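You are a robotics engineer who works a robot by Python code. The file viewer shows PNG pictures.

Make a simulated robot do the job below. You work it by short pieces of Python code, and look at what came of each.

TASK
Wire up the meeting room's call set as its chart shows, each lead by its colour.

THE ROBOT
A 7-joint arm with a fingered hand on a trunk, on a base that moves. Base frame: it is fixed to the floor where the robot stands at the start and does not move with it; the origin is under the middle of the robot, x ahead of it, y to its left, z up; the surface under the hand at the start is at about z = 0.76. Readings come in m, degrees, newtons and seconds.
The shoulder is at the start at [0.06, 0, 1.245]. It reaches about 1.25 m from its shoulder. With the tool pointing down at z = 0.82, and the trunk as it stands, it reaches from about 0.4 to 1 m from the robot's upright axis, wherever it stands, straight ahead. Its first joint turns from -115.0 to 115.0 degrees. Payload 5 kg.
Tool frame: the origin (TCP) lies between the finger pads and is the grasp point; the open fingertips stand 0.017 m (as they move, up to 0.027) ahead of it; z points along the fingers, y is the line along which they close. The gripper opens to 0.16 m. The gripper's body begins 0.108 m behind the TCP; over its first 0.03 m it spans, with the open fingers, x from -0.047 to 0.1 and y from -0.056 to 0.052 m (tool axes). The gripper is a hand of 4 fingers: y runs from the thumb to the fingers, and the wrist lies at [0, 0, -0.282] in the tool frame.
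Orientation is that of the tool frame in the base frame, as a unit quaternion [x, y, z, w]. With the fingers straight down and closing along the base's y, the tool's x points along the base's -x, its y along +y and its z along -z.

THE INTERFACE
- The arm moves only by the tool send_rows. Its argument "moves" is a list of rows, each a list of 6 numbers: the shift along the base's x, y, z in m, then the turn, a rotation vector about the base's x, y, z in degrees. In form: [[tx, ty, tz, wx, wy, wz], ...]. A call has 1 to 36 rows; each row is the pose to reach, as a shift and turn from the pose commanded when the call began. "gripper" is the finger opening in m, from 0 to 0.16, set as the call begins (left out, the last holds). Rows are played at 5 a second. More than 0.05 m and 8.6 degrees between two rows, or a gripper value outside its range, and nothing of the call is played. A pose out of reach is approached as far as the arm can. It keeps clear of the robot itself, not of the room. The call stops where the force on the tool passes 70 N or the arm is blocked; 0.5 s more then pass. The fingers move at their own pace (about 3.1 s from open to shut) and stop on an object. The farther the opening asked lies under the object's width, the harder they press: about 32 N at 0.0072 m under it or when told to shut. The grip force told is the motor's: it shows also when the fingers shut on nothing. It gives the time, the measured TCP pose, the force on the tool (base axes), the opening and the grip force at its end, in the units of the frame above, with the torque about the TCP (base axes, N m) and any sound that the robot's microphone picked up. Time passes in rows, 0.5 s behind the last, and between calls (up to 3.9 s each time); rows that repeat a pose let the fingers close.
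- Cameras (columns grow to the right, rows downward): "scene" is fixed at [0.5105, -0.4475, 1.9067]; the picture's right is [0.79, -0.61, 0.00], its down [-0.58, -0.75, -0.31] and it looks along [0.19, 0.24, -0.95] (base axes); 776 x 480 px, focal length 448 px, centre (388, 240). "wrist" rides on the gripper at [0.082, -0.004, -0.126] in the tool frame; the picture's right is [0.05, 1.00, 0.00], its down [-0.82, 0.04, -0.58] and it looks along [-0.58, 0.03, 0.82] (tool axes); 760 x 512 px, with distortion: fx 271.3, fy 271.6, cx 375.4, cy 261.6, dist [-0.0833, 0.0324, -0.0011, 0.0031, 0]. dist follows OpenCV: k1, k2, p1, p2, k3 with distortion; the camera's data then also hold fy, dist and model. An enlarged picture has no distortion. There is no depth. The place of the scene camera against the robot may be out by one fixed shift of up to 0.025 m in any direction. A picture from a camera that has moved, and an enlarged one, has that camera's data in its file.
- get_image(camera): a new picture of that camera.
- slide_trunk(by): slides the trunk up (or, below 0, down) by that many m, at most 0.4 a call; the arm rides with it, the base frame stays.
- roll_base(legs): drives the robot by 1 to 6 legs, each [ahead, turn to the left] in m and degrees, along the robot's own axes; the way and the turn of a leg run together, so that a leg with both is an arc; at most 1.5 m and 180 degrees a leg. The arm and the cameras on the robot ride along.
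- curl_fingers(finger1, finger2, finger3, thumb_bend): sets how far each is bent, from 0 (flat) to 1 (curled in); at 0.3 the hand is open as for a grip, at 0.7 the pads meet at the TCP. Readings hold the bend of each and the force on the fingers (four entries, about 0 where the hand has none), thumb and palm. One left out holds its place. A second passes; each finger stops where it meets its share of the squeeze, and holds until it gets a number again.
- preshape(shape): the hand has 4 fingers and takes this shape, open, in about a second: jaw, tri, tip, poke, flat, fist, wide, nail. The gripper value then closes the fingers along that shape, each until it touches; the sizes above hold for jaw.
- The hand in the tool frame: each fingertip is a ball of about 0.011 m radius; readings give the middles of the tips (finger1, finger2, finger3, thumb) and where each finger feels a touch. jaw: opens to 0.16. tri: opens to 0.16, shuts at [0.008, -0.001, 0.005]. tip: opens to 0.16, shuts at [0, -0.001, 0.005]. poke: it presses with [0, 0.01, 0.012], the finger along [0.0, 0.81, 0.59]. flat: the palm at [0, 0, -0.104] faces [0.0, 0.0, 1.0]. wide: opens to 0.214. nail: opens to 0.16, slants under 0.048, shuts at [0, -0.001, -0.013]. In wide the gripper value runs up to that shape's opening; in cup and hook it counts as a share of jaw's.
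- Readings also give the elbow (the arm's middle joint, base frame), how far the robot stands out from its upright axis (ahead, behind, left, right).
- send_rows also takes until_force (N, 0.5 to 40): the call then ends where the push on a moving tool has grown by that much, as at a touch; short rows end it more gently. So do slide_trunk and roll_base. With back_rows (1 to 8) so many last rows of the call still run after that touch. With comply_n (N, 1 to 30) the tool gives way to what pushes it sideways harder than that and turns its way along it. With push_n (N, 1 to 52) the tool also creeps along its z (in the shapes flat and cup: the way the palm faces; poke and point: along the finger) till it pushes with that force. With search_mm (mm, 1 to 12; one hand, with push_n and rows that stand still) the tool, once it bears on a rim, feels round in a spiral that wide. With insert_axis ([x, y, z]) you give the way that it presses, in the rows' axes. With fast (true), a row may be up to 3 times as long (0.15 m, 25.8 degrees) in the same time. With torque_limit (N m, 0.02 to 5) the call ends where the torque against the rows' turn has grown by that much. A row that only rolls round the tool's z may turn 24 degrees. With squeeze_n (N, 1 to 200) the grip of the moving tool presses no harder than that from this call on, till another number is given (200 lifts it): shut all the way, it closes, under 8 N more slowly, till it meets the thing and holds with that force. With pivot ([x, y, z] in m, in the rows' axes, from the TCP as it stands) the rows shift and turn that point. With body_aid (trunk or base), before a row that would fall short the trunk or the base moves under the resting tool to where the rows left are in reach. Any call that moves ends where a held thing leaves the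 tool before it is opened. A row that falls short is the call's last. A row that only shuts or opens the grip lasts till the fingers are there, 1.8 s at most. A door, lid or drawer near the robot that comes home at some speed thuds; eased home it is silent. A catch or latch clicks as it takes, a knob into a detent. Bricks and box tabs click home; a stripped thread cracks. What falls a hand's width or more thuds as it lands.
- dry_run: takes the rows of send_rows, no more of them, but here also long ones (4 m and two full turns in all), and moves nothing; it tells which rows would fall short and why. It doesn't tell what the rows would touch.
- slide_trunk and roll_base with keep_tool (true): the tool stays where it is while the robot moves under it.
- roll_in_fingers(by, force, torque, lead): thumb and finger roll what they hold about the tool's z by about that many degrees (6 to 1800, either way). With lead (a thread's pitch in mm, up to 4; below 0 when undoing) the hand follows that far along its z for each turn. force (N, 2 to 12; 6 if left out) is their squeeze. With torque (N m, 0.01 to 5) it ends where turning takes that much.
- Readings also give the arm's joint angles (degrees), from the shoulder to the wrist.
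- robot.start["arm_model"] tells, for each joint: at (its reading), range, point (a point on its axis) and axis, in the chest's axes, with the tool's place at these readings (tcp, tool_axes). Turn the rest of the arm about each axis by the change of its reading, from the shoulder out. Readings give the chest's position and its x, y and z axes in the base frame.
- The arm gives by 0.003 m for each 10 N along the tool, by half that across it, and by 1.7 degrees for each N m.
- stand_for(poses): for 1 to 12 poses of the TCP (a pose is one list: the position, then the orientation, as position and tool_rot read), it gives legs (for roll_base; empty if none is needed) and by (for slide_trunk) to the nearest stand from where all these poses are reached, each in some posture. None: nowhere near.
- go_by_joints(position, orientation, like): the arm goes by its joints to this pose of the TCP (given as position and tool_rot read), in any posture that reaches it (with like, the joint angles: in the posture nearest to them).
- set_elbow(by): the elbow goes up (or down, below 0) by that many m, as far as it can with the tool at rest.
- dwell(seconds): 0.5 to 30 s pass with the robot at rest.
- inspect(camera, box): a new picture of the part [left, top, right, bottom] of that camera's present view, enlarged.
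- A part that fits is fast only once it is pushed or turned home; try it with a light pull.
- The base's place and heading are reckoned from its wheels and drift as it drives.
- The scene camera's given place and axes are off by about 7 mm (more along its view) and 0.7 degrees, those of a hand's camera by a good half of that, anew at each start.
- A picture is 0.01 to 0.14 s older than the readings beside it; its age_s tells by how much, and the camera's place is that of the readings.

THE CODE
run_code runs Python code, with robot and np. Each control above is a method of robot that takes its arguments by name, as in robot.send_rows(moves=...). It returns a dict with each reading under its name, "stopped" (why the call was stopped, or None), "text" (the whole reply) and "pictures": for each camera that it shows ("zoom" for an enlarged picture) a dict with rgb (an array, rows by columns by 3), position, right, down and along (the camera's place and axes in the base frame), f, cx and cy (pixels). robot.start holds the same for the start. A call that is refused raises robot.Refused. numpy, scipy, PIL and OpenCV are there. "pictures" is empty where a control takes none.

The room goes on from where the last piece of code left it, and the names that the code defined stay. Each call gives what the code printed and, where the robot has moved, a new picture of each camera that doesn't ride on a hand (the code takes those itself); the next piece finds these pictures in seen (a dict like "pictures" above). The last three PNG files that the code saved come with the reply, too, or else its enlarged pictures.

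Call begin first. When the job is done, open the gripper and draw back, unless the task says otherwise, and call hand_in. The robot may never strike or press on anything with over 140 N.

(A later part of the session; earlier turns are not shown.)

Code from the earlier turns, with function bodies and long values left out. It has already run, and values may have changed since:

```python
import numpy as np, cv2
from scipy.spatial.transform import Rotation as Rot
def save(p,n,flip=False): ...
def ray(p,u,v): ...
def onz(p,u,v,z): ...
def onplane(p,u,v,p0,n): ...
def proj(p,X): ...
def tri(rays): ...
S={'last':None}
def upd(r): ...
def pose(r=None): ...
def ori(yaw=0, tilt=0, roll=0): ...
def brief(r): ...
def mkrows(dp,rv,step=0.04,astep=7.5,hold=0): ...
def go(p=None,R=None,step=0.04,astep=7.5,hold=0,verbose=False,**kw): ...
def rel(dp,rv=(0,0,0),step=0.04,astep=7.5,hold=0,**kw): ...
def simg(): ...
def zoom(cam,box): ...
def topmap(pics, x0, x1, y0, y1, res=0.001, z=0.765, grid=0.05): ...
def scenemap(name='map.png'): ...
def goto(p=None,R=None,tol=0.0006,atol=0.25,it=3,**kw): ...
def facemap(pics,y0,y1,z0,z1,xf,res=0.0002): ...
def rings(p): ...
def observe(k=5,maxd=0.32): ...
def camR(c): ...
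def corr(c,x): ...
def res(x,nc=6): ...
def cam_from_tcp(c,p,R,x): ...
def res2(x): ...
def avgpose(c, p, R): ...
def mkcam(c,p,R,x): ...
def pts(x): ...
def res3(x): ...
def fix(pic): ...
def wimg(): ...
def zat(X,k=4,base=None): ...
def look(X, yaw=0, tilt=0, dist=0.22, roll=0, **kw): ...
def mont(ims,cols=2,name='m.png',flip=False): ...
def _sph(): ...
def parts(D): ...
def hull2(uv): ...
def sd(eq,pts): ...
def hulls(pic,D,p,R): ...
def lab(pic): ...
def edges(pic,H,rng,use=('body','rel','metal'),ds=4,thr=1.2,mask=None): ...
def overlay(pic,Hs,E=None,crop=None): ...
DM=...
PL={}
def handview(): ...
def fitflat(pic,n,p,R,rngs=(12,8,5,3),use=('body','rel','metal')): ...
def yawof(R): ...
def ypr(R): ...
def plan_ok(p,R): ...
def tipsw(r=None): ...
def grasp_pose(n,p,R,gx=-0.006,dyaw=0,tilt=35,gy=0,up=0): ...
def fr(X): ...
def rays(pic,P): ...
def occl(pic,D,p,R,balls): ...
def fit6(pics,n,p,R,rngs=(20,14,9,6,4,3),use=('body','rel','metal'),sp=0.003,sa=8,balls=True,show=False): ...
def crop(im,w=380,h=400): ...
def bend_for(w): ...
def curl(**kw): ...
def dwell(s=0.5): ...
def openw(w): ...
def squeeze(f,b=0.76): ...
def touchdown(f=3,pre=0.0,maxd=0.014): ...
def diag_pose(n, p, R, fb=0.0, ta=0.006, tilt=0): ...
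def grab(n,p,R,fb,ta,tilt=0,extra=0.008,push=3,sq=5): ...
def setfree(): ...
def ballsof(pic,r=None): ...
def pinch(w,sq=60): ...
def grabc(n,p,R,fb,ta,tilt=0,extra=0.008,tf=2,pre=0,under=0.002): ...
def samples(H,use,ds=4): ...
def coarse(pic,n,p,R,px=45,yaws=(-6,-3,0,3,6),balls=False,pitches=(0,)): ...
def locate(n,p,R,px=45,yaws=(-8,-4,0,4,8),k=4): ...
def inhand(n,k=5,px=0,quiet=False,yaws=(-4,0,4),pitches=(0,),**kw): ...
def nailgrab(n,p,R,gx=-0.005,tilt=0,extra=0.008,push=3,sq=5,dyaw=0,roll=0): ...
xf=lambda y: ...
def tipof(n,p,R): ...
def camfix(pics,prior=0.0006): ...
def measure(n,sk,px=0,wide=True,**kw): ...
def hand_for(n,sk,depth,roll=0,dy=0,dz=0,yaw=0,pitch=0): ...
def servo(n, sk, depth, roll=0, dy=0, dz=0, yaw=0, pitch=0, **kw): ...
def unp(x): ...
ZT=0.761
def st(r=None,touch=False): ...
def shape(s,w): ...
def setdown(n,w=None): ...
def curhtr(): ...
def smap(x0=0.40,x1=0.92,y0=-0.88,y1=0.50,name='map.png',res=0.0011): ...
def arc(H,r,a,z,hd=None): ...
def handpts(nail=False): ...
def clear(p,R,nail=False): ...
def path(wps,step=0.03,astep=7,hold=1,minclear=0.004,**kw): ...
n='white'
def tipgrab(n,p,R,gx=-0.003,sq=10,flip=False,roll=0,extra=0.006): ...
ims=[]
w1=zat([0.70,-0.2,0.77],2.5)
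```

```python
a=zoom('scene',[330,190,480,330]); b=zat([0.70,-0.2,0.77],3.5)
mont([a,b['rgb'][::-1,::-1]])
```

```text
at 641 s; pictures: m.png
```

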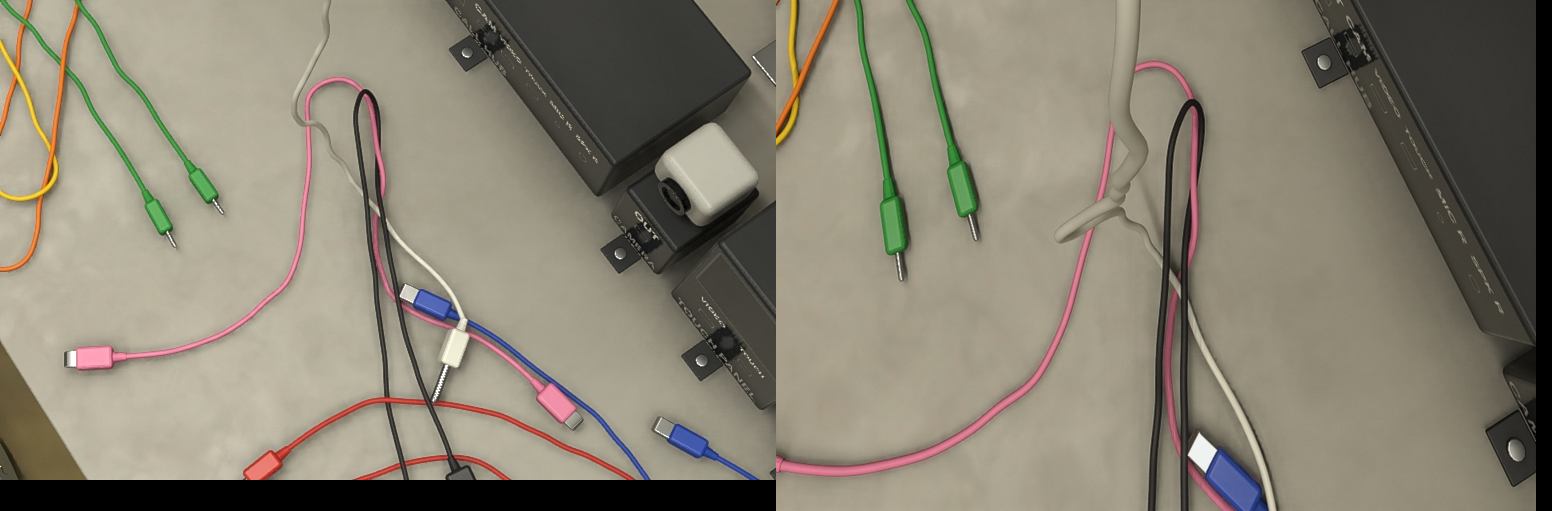

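```python
ims=[]
for x,y,z in ((0.71,-0.13,1.32),(0.70,-0.14,1.37),(0.69,-0.15,1.41),(0.68,-0.15,1.45)):
    r=path([([x,y,z],60,0)],step=0.008); st(); ims.append(zoom('scene',[320,170,500,360])['rgb'][:,140:640])
mont(ims,3); print(r['joint angles'])
```

```text
t 643.1 p [ 0.7095 -0.1308  1.3202] F [0.0, 0.3, -0.5] w 0.121 ff [0.0, 10.6, 0.0, 0.0, 10.6, 0.0]   
t 645.0 p [ 0.7004 -0.1394  1.3686] F [-1.2, 0.2, 0.0] w 0.121 ff [0.0, 10.5, 0.1, 0.0, 10.4, 0.1]   
t 647.1 p [ 0.6902 -0.1508  1.4107] F [-0.7, -0.8, -0.3] w 0.121 ff [0.1, 10.5, 0.0, 0.1, 10.5, 0.0]   
t 649.2 p [ 0.6782 -0.1496  1.4511] F [-0.4, -0.5, -0.2] w 0.121 ff [0.0, 10.5, 0.0, 0.0, 10.5, 0.0]   
[35.4, 16.9, 28.9, 79.7, -8.1, 85.3, -157.1]
at 650 s; pictures: scene, m.png
```

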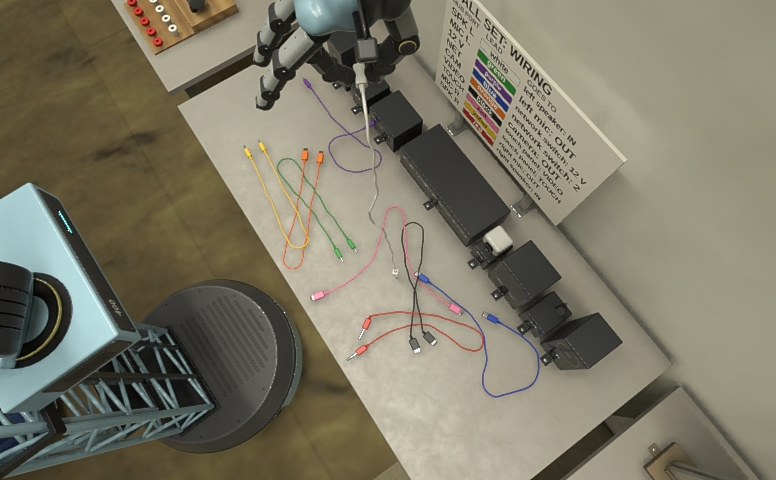

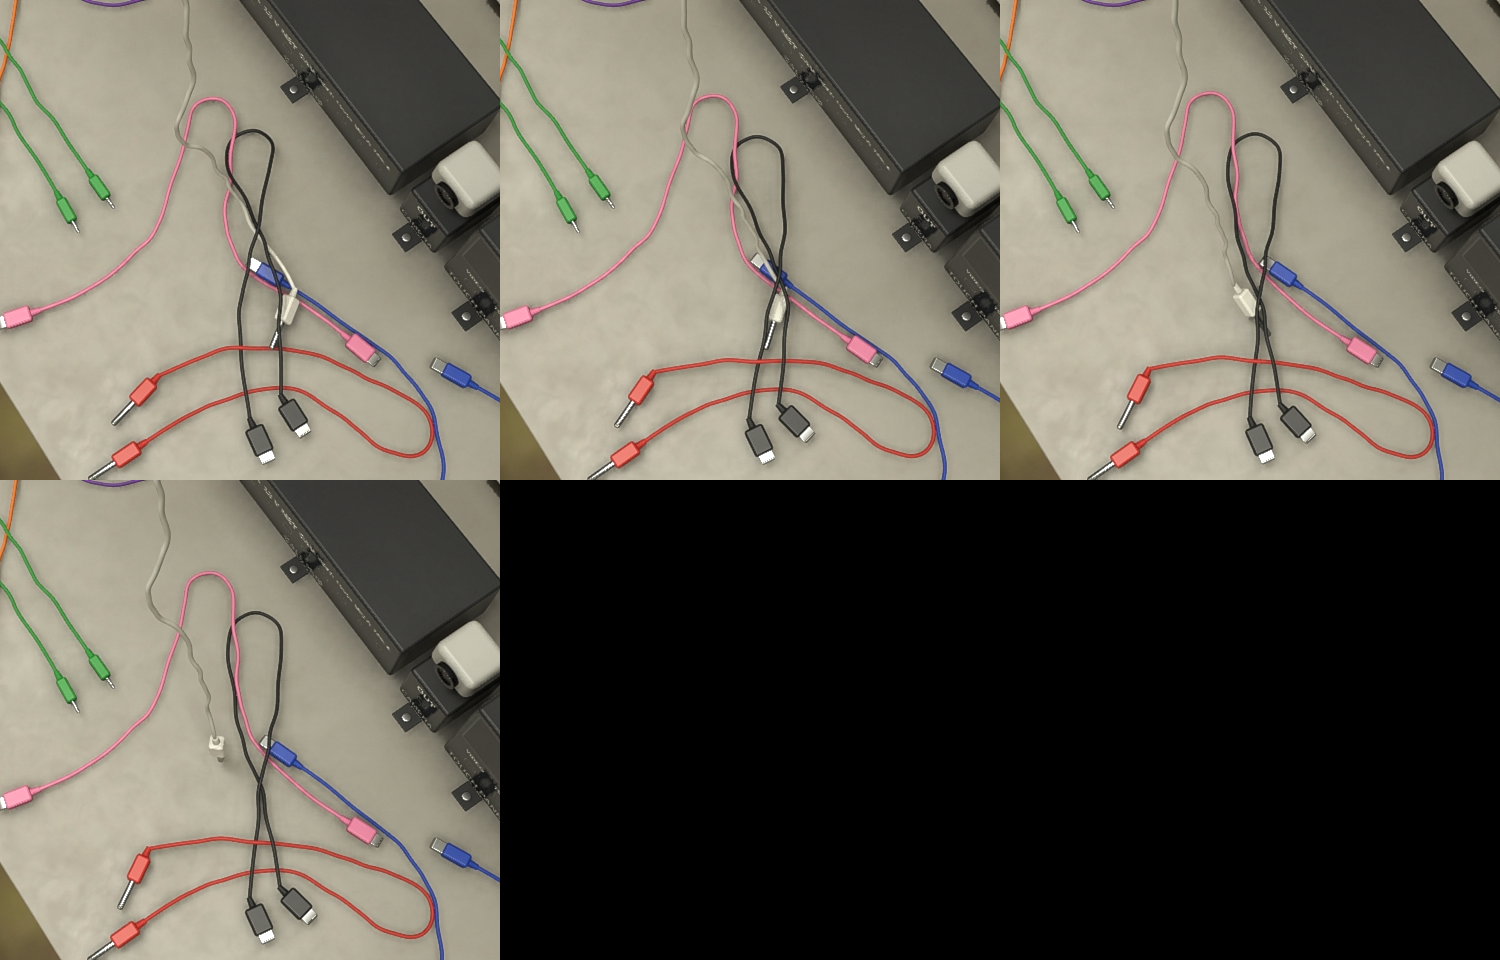

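```python
r=path([([0.68,-0.15,1.49],60,0),([0.70,0.15,1.49],60,0),([0.735,0.40,1.49],60,0)],step=0.02); dwell(3); st(); print(S['last']['joint angles'])
w=wimg(); s=simg()
mont([w['rgb'][::-1,::-1],zoom('scene',[200,20,400,150])])
```

```text
t 663.8 p [0.7365 0.3998 1.4891] F [-0.12, 0.02, -0.35] w 0.121 ff [0.0, 10.5, 0.2, 0.0, 10.4, 0.1]   
[-19.3, 41.8, 33.2, 36.3, -22.1, 106.1, -111.2]
at 665 s; pictures: scene, m.png
```

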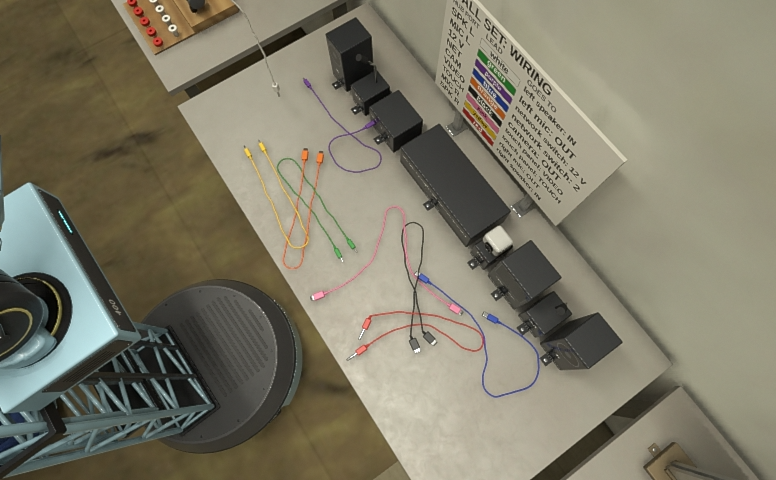

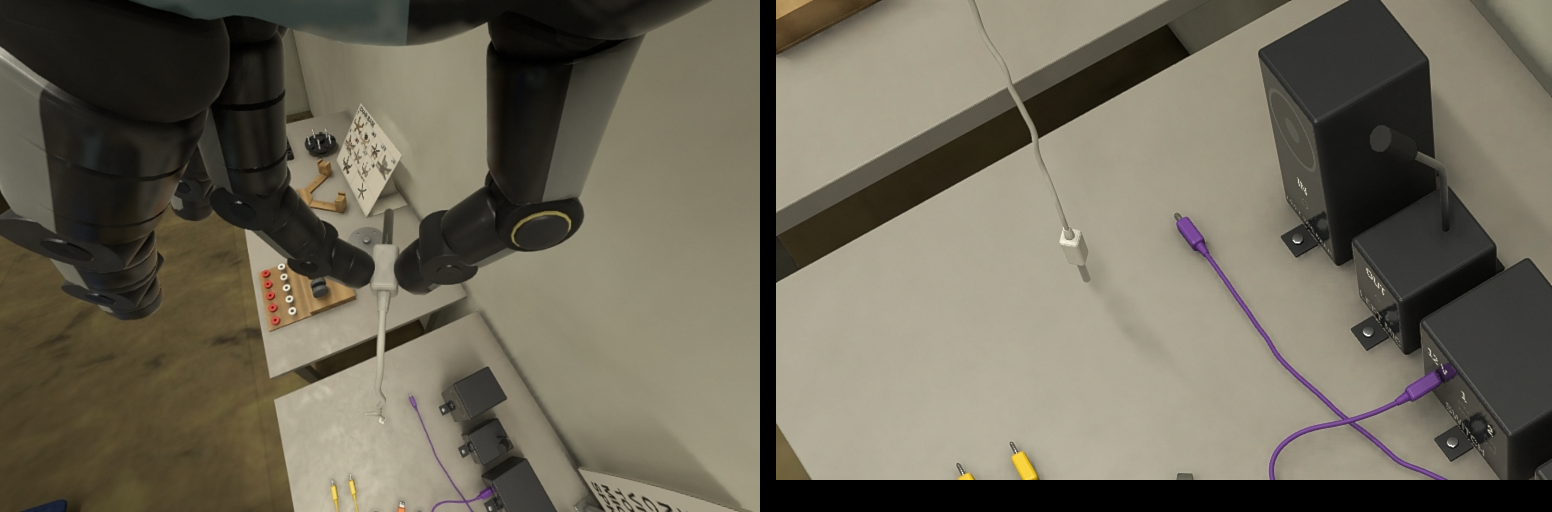

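```python
r=path([([0.79,0.385,1.47],0,0),([0.78,0.385,1.43],0,0),([0.60,0.385,1.235],0,0)],step=0.012); a=zoom('scene',[160,20,380,160])
r=path([([0.57,0.42,1.18],0,0),([0.60,0.455,1.12],0,0),([0.74,0.46,0.94],0,0)],step=0.012); b=wimg()
r=path([([0.81,0.46,0.81],0,0)],step=0.012); st(); c=wimg()
mont([a,b['rgb'][::-1,::-1],c['rgb'][::-1,::-1],zoom('scene',[160,20,380,160])])
```

```text
t 685.3 p [0.8104 0.4581 0.81  ] F [0.5, 0.0, 0.5] w 0.121 ff [0.1, 10.5, 0.1, 0.0, 10.5, 0.0]
at 685 s; pictures: scene, m.png
```

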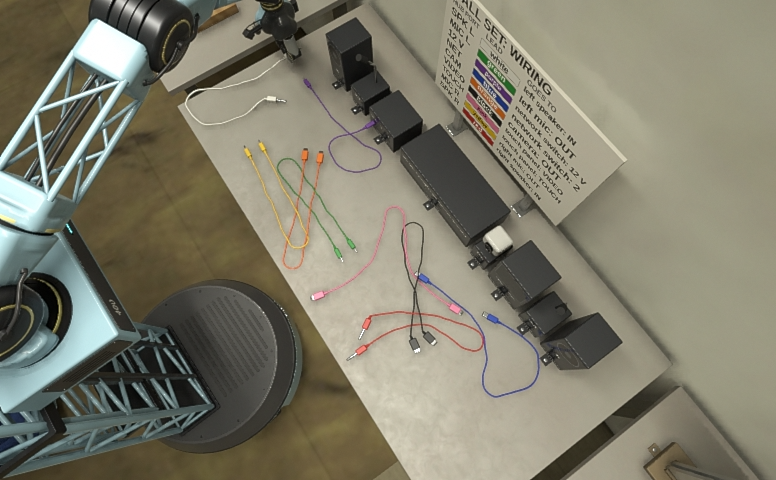

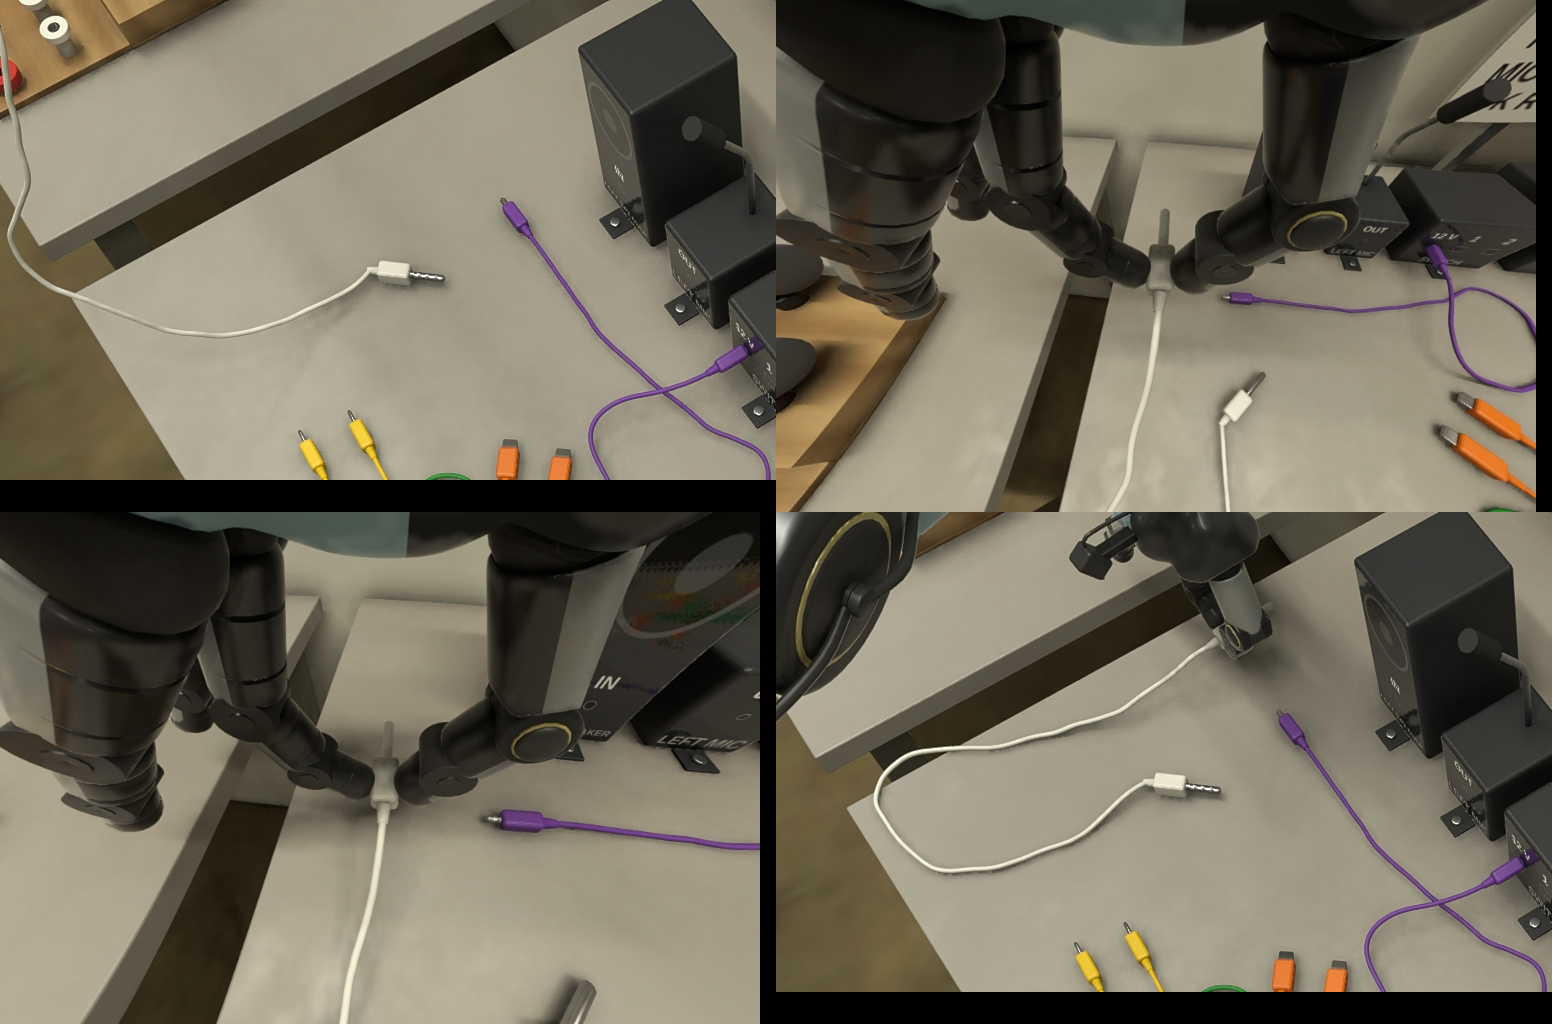

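```python
r=path([([0.82,0.445,0.80],0,0)],step=0.01)
pp,RR=setdown(n); print(pp,ypr(RR)); PL['white']=[(np.array([0.71,0.38,0.768]),Rot.from_euler('z',-35,degrees=True)),(pp,RR)]
r=path([([0.76,0.42,0.92],0,0),([0.55,-0.45,1.15],-20,0)],step=0.04)
smap(y0=-0.3,y1=0.55,res=0.0007)
```

```text
t 688.9 p [0.8202 0.4475 0.7792] F [-0.5, -0.2, 1.1] w 0.1209 ff [0.0, 10.8, 0.0, 0.1, 11.3, 0.1]  STOP stopped in row 6: the force on the tool changed by as much a 
[0.8229 0.4478 0.7705] [ 0.  -0.6 -2.9]
at 698 s; pictures: scene, map.png
```

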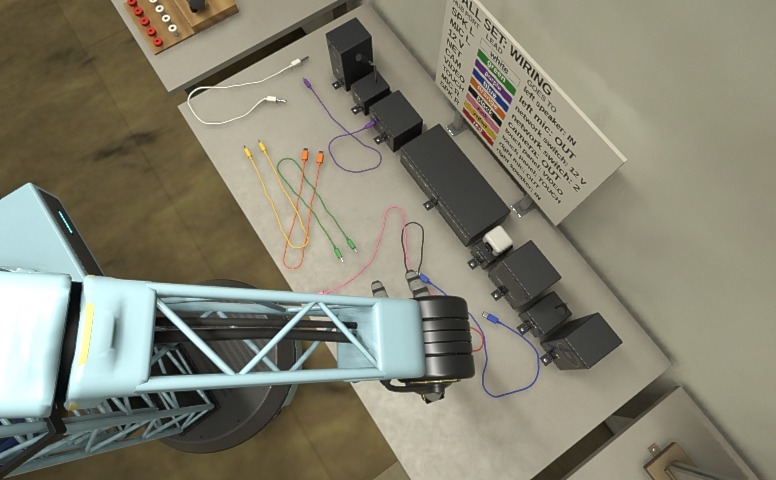

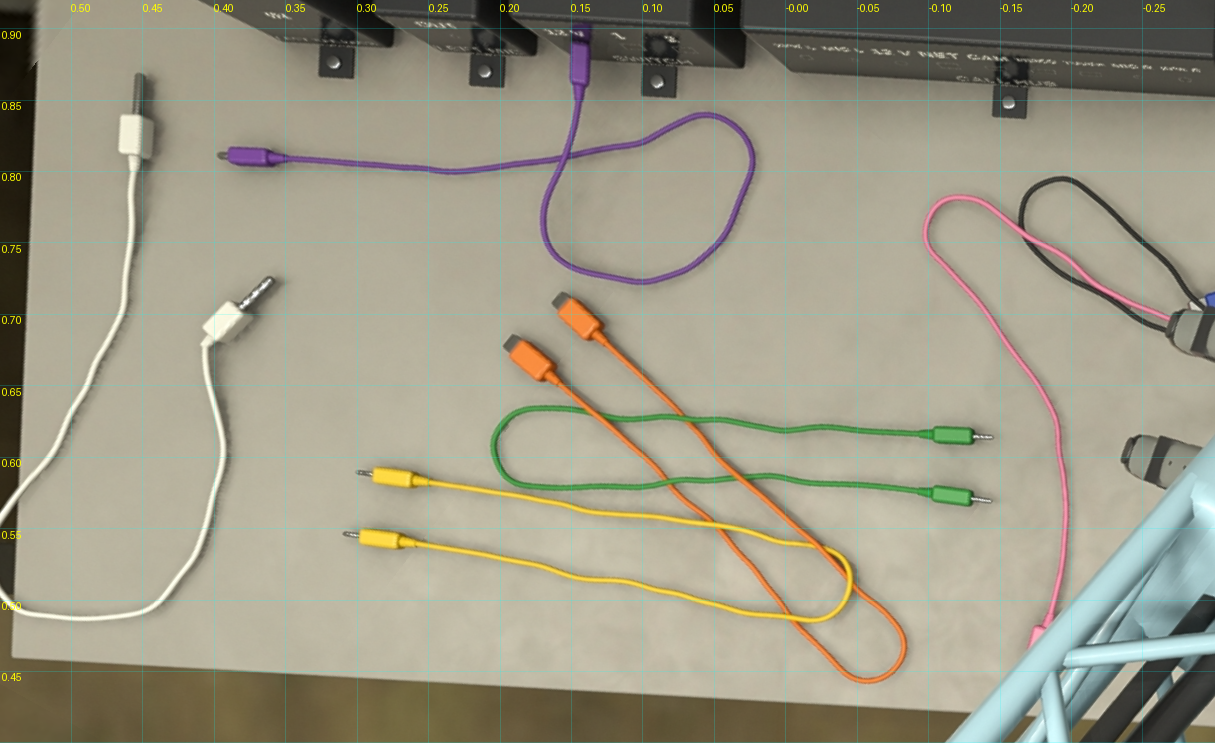

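```python
n='green'; p,R=PL[n][0]
r=path([([0.60,-0.2,0.95],-80,0),([p[0],p[1],0.81],-93,0)],gripper=0.02); print(r['joint angles'])
p,R=locate(n,p,R); ims=[crop(S['lov'])]
tipgrab(n,p,R,sq=10); inhand(n,px=30); ims.append(crop(S['ov'][0]))
mont(ims,flip=True)
```

```text
[10.1, 52.4, -2.2, 114.4, 6.3, 13.4, -14.5]
located [ 0.6151 -0.1178  0.7669] -92.7
t 707.4 p [ 0.6141 -0.1135  0.7797] F [-0.7, -0.1, 0.0] w 0.018 ff [0.0, 0.1, 0.0, 0.0, 0.8, 0.1]  STOP stopped in row 12: the force on the tool changed by as much  
t 709.5 p [ 0.6138 -0.1135  0.7795] F [-0.4, 0.04, 3.29] w 0.0091 ff [0.1, 4.8, 0.0, 0.0, 7.4, 0.1] [None, [-0.0008, 0.0051, 0.0058], None, [-0.0013, -0.0116, 0.0105]]  
t 711.9 p [ 0.6144 -0.1143  0.7835] F [-0.03, 0.19, -0.02] w 0.1174 ff [0.0, 9.2, 0.0, 0.0, 8.7, 0.0] [None, [-0.0002, 0.0053, 0.0069], None, [-0.0003, -0.0074, 0.0072]]  
in hand [-4.4 -0.3 11.8] rel [0.2 0.4 2.9] world [ 0.6134 -0.1189  0.7713] [-92.5   0.5   3.1] q 134 0.96
at 712 s; pictures: scene, m.png
```

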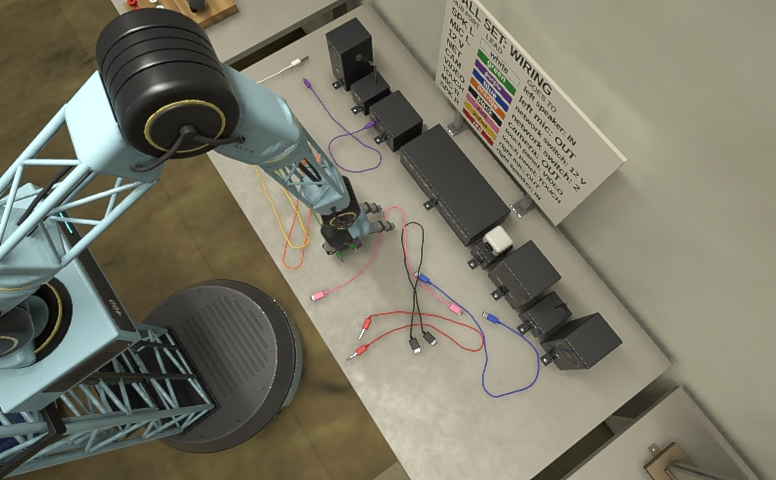

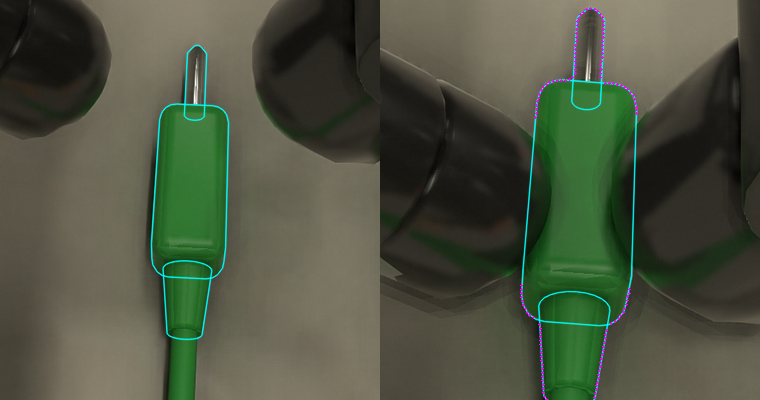

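```python
def sv(box=(190,90,430,290)): return zoom('scene',box)['rgb'][:,100:680]
ims=[]
r=path([([0.63,-0.08,0.87],-80,0),([0.68,0.02,0.95],-40,0),([0.73,0.14,1.0],0,0)],step=0.012); ims.append(zat([0.62,0.1,0.77],2)['rgb'][::-1,::-1][:480,90:670])
for z in (1.07,1.15,1.25):
    r=path([([0.73,0.17,z],0,0)],step=0.01); ims.append(zat([0.62,0.1,0.77],2.3)['rgb'][::-1,::-1][:480,90:670]); st()
mont(ims,2)
```

```text
t 721.8 p [0.7316 0.1697 1.0686] F [1.5, 0.6, -1.2] w 0.1191 ff [0.0, 8.9, 0.0, 0.0, 8.5, 0.0]   
t 724.8 p [0.73   0.1684 1.1515] F [-0.3, -0.3, -0.8] w 0.1191 ff [0.1, 9.1, 0.0, 0.0, 8.3, 0.1]   
t 728.2 p [0.7297 0.1724 1.2503] F [0.1, 0.2, -1.4] w 0.1191 ff [0.0, 8.9, 0.0, 0.1, 8.4, 0.2]
at 729 s; pictures: scene, m.png
```

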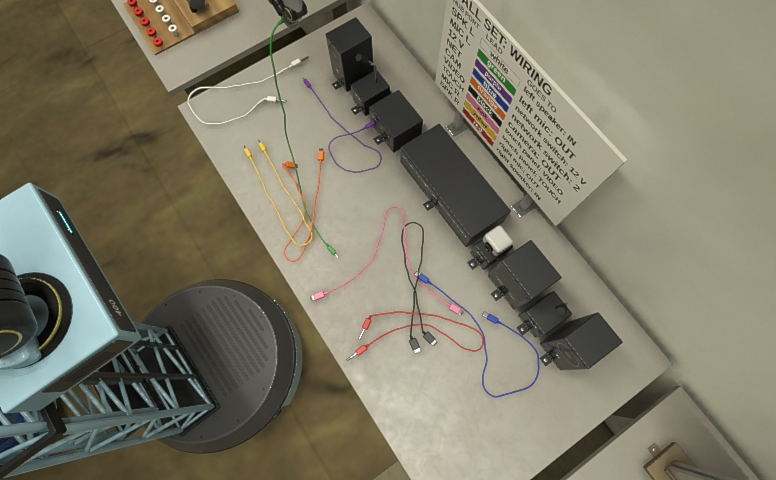

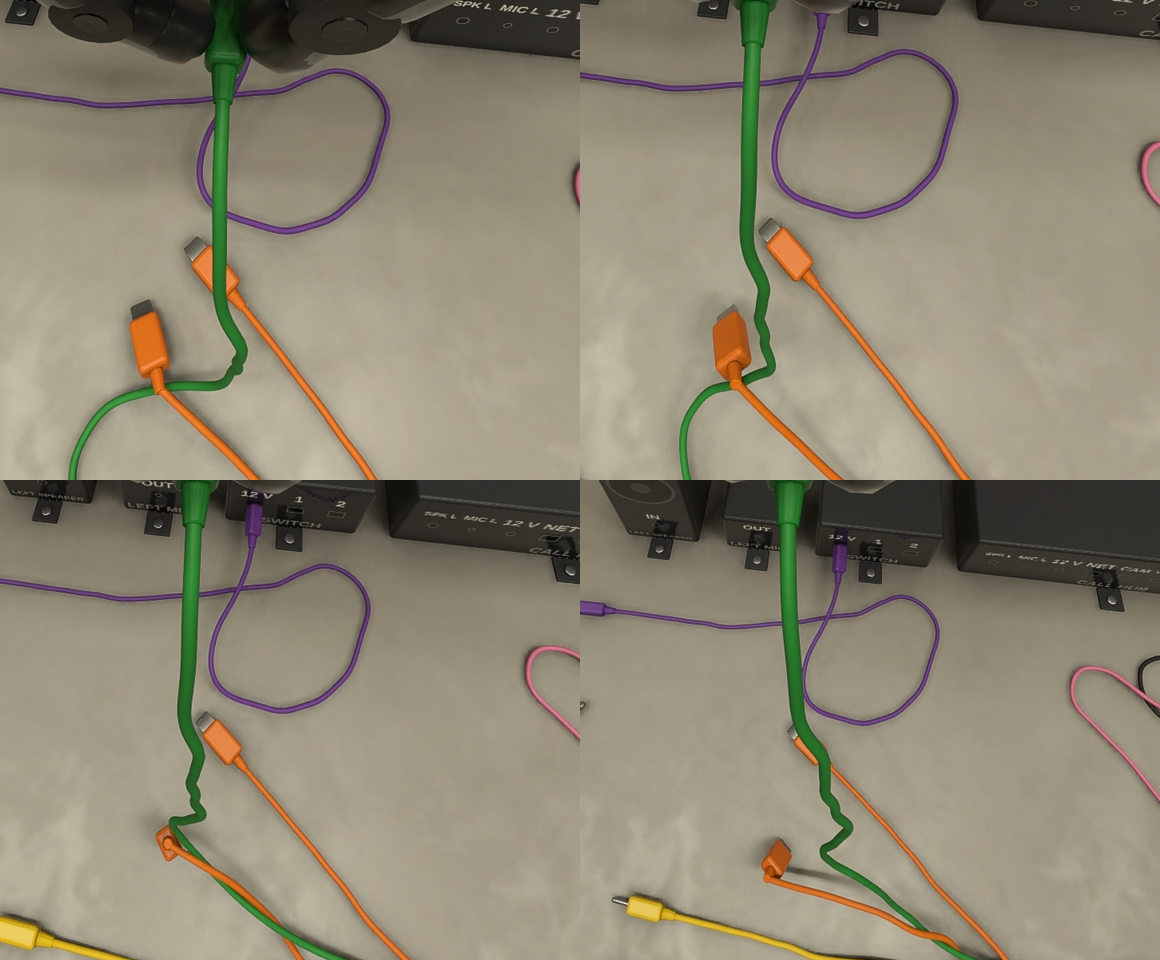

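```python
ims=[]
for x,y,z in ((0.71,0.08,1.32),(0.68,0.02,1.38),(0.67,0.0,1.43),(0.67,0.0,1.48)):
    r=path([([x,y,z],0,0)],step=0.008); ims.append(zoom('scene',(230,130,380,280))['rgb'][:,140:640]); st()
mont(ims,2)
```

```text
Traceback (most recent call last):
  File "code62", line 4, in <module>
    r=path([([x,y,z],0,0)],step=0.008); ims.append(zoom('scene',(230,130,380,280))['rgb'][:,140:640]); st()
RuntimeError: STOPPED stopped in row 12: the held thing left the tool; the commanded pose is now the measured one
at 734 s; pictures: scene
```

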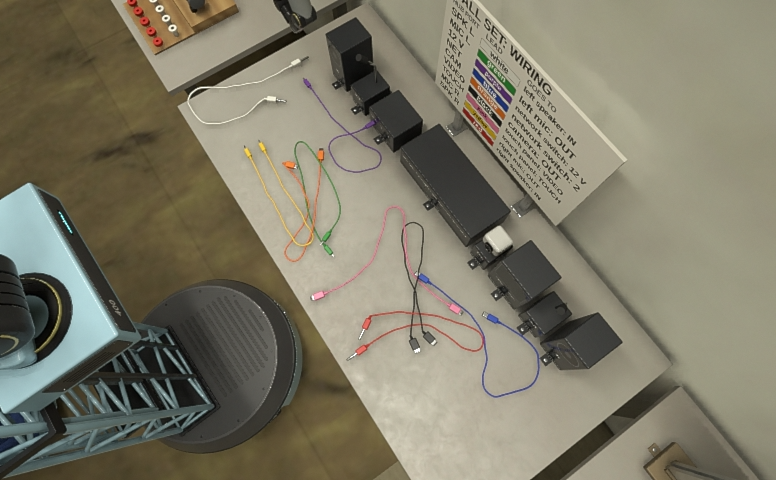

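```python
print(S['last']['text'][-400:])
shape('nail',0.02)
path([([0.64,0.03,0.92],0,-15)],step=0.04)
a=zat([0.60,0.05,0.765],1.6); b=zat([0.585,-0.07,0.765],4); c=zat([0.62,0.14,0.77],4)
mont([a,b,c],flip=True)
```

```text
9, 1.7038]
joints allow a turn about the tool's z of: [260.0, -140.0]
trunk travel left (down, up): [-0.615, 0.375]
robot x, y, heading: [0.001, 0.0014, 0.1]
stands out: [0.775, 0.31, 0.35, 0.35]
chest position: [0.0005, -0.0005, 1.2595]
chest axes: [[1.0, 0.0, 0.0], [0.0, 1.0, -0.0001], [0.0, 0.0001, 1.0]]
stopped in row 12: the held thing left the tool; the commanded pose is now the measured one
at 741 s; pictures: scene, m.png
```

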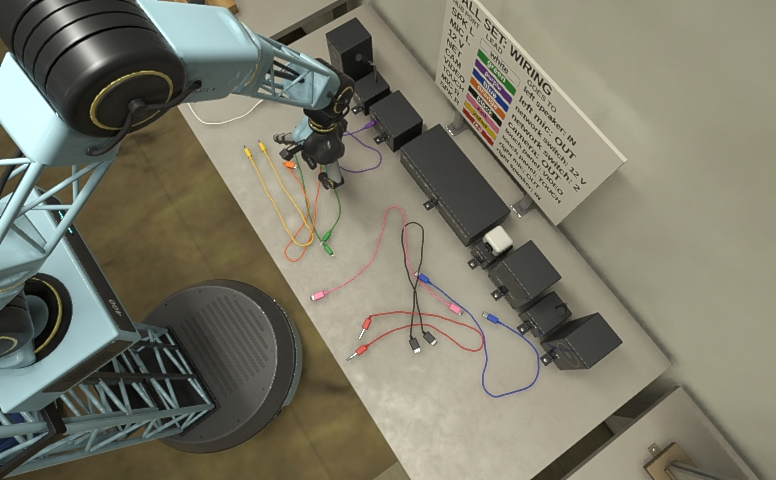

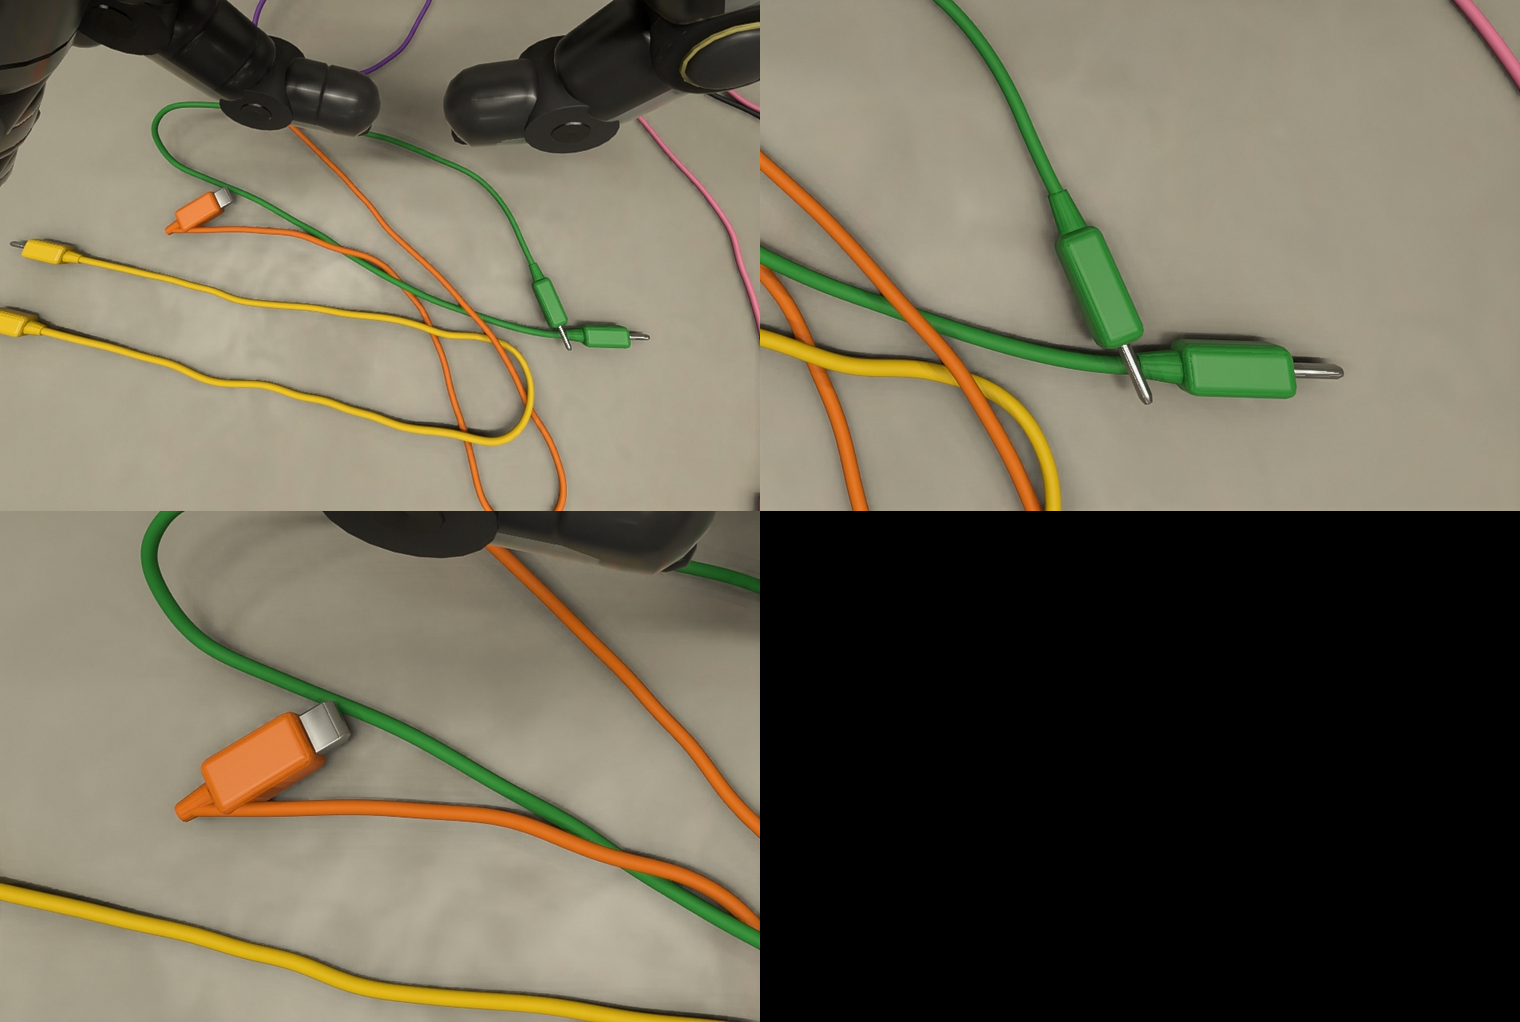

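```python
src='''
def click(pic,front,rear,n,flip=True):
    h,w=pic['rgb'].shape[:2]; f=(lambda q:(w-1-q[0],h-1-q[1])) if flip else (lambda q:q)
    z=ZT+DM[n]['H']*0.8; F=onz(pic,*f(front),z); B=onz(pic,*f(rear),z); p=(F+B)/2; p[2]=ZT+DM[n]['H']/2
    return p,Rot.from_euler('z',np.arctan2(*(F-B)[1::-1]))
def unwrap(h,p):
    az=np.degrees(np.arctan2(p[1],p[0]-0.06)); return az+((h-az+70+180)%360-180)-70
def nailgrab(n,p,R,gx=-0.004,tilt=0,w=None,push=4,sq=5,dyaw=0,roll=0,flip=False,sq2=18,gy=0):
    Rh=ori(yawof(R)+dyaw+(180 if flip else 0),tilt,roll); t=p+R.apply([gx,gy,0])-Rh.apply([0,-0.001,-0.0125]); t[2]=ZT+0.011+0.006*np.sin(np.radians(abs(tilt)))-0.0125*np.cos(np.radians(tilt))
    c=clear(t,Rh,True); assert c[0]>0.002,c
    goto(t+[0,0,0.008],Rh,it=1,gripper=float(w or DM[n]['W']+0.008),step=0.015,hold=1)
    r=touchdown(2.5,maxd=0.016); st(touch=True); S['tz']=pose()[0][2]-t[2]
    p1,R1=pose(); S['ih']=(R1.inv().apply(p-p1)+[0,0,-0.001],R1.inv()*R)
    r=rel([0,0,0],gripper=0.0,squeeze_n=sq,push_n=push,hold=6); st(touch=True)
    r=rel([0,0,0.012],step=0.004)
    if sq2: r=rel([0,0,0],gripper=0.0,squeeze_n=sq2,hold=2)
    curl(finger1=0,finger3=0); st(touch=True); print('touch dz',round(S['tz'],4))
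    return r
def above(p,h,z=0.795,tilt=0,roll=0,via=0.88,**kw):
    h=unwrap(h,p); c,h0,t0,r0=curhtr(); wps=[]
    if np.linalg.norm(c[:2]-p[:2])>0.03 or abs(h-h0)>20:
        zz=max(via,min(c[2],1.0)); 
        if c[2]<via: wps.append(([c[0],c[1],via],h0,t0,r0))
        wps.append(([p[0],p[1],max(via,z)],h,tilt,roll))
    wps.append(([p[0],p[1],z],h,tilt,roll))
    r=path(wps,step=0.035,astep=8,**kw); dwell(); return r
'''
open('h22.py','w').write(src); exec(src)
n='green'; p,R=click(b,(360,338),(320,232),n); print(p,yawof(R))
above(p,yawof(R)); print(S['last']['joint angles'])
p,R=locate(n,p,R); ims=[crop(S['lov'])]
nailgrab(n,p,R); inhand(n,px=30); ims.append(crop(S['ov'][0]))
mont(ims,flip=True)
```

```text
[ 0.5758 -0.0607  0.7669] -160.18424477212815
[-0.7, 53.1, -8.1, 120.6, 42.9, 9.0, 23.5]
located [ 0.5742 -0.0607  0.7669] -158.4
t 752.7 p [ 0.5776 -0.0598  0.7588] F [0.2, 0.6, 1.8] w 0.0192 ff [0.0, 0.0, 0.0, 0.0, 0.0, 0.1] None STOP stopped in row 10: the force on the tool changed by as much  
t 755.6 p [ 0.5801 -0.0621  0.7626] F [0.69, -2.21, 5.93] w 0.007 ff [3.6, 5.1, 2.4, 0.1, 5.0, 0.0] [[0.0303, 0.1094, 0.006], [0.0007, 0.0052, -0.0122], [-0.0307, 0.1107, 0.0056], [0.0009, -0.007, -0.0123]]  
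t 758.7 p [ 0.578  -0.0595  0.7717] F [-0.08, 0.19, 0.05] w 0.1252 ff [0.0, 15.9, 0.1, 0.0, 15.8, 0.0] [None, [0.0003, 0.0049, -0.0121], None, [-0.0007, -0.007, -0.0143]]  
touch dz -0.0007
in hand [-4.7 -1.  -9.4] rel [ 0.7 -4.9 -2.5] world [ 0.5732 -0.0601  0.7815] [-157.6   -4.7   -2.5] q 148 0.99
at 759 s; pictures: scene, m.png
```

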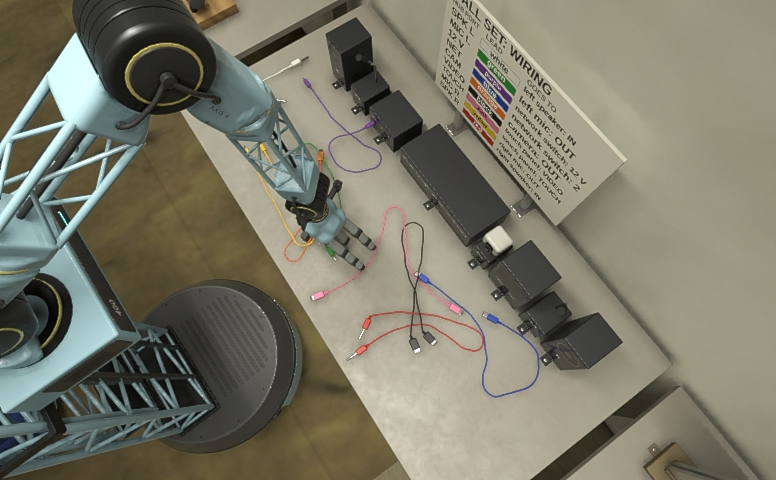

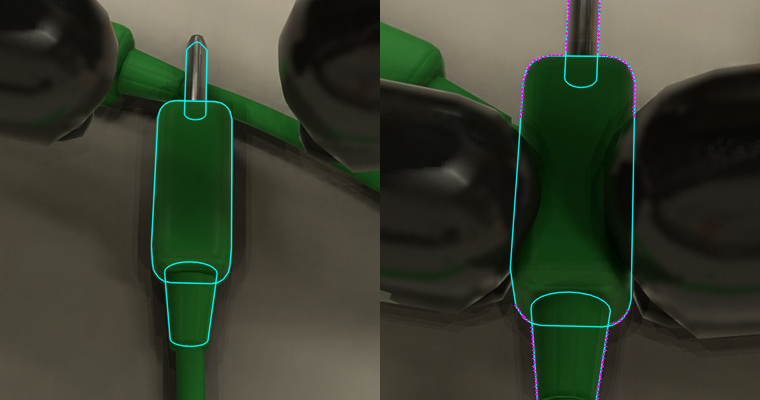

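```python
ims=[]
r=path([([0.62,-0.03,0.92],-130,0),([0.69,0.05,1.08],-60,0),([0.72,0.10,1.22],0,0)],step=0.015); st()
for x,y,z in ((0.71,0.08,1.32),(0.69,0.03,1.39),(0.68,0.02,1.44),(0.68,0.02,1.49)):
    r=path([([x,y,z],0,0)],step=0.008); ims.append(zoom('scene',(230,130,380,280))['rgb'][:,140:640]); st()
mont(ims,2)
```

```text
t 766.8 p [0.7201 0.0999 1.2202] F [-0.5, -0.3, -0.3] w 0.1265 ff [0.1, 15.8, 0.1, 0.0, 15.7, 0.0]   
t 769.8 p [0.7098 0.0806 1.3224] F [-0.7, -0.2, -0.7] w 0.1265 ff [0.0, 15.7, 0.0, 0.0, 15.7, 0.1]   
t 773.1 p [0.6917 0.0304 1.3869] F [0.7, -0.2, -0.7] w 0.1265 ff [0.0, 15.8, 0.0, 0.1, 15.8, 0.0]   
t 775.2 p [0.6783 0.0196 1.4412] F [0.9, 0.1, -0.4] w 0.1265 ff [0.0, 15.8, 0.1, 0.0, 15.7, 0.0]   
t 777.5 p [0.6803 0.0173 1.4893] F [-0.4, 0.1, -0.8] w 0.1265 ff [0.0, 15.7, 0.0, 0.0, 15.8, 0.0]
at 778 s; pictures: scene, m.png
```

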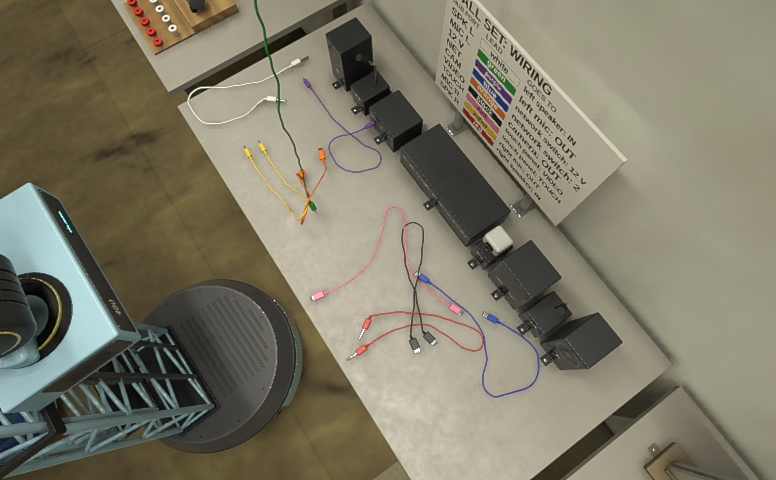

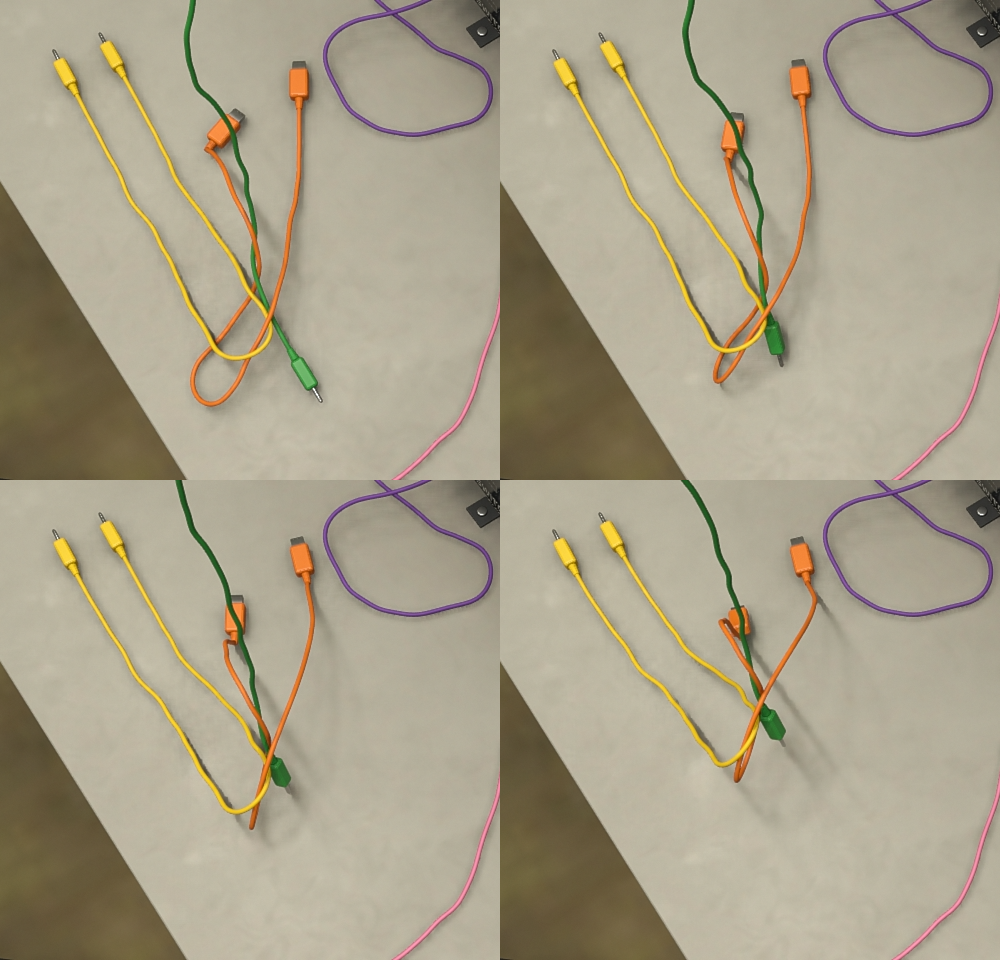

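```python
a=zat([0.57,0.03,0.82],6)
r=path([([0.68,0.0,1.43],0,0),([0.69,-0.02,1.36],0,0)],step=0.008); b=zat([0.57,0.02,0.78],5)
mont([a,b],flip=True)
```

```text
at 782 s; pictures: scene, m.png
```

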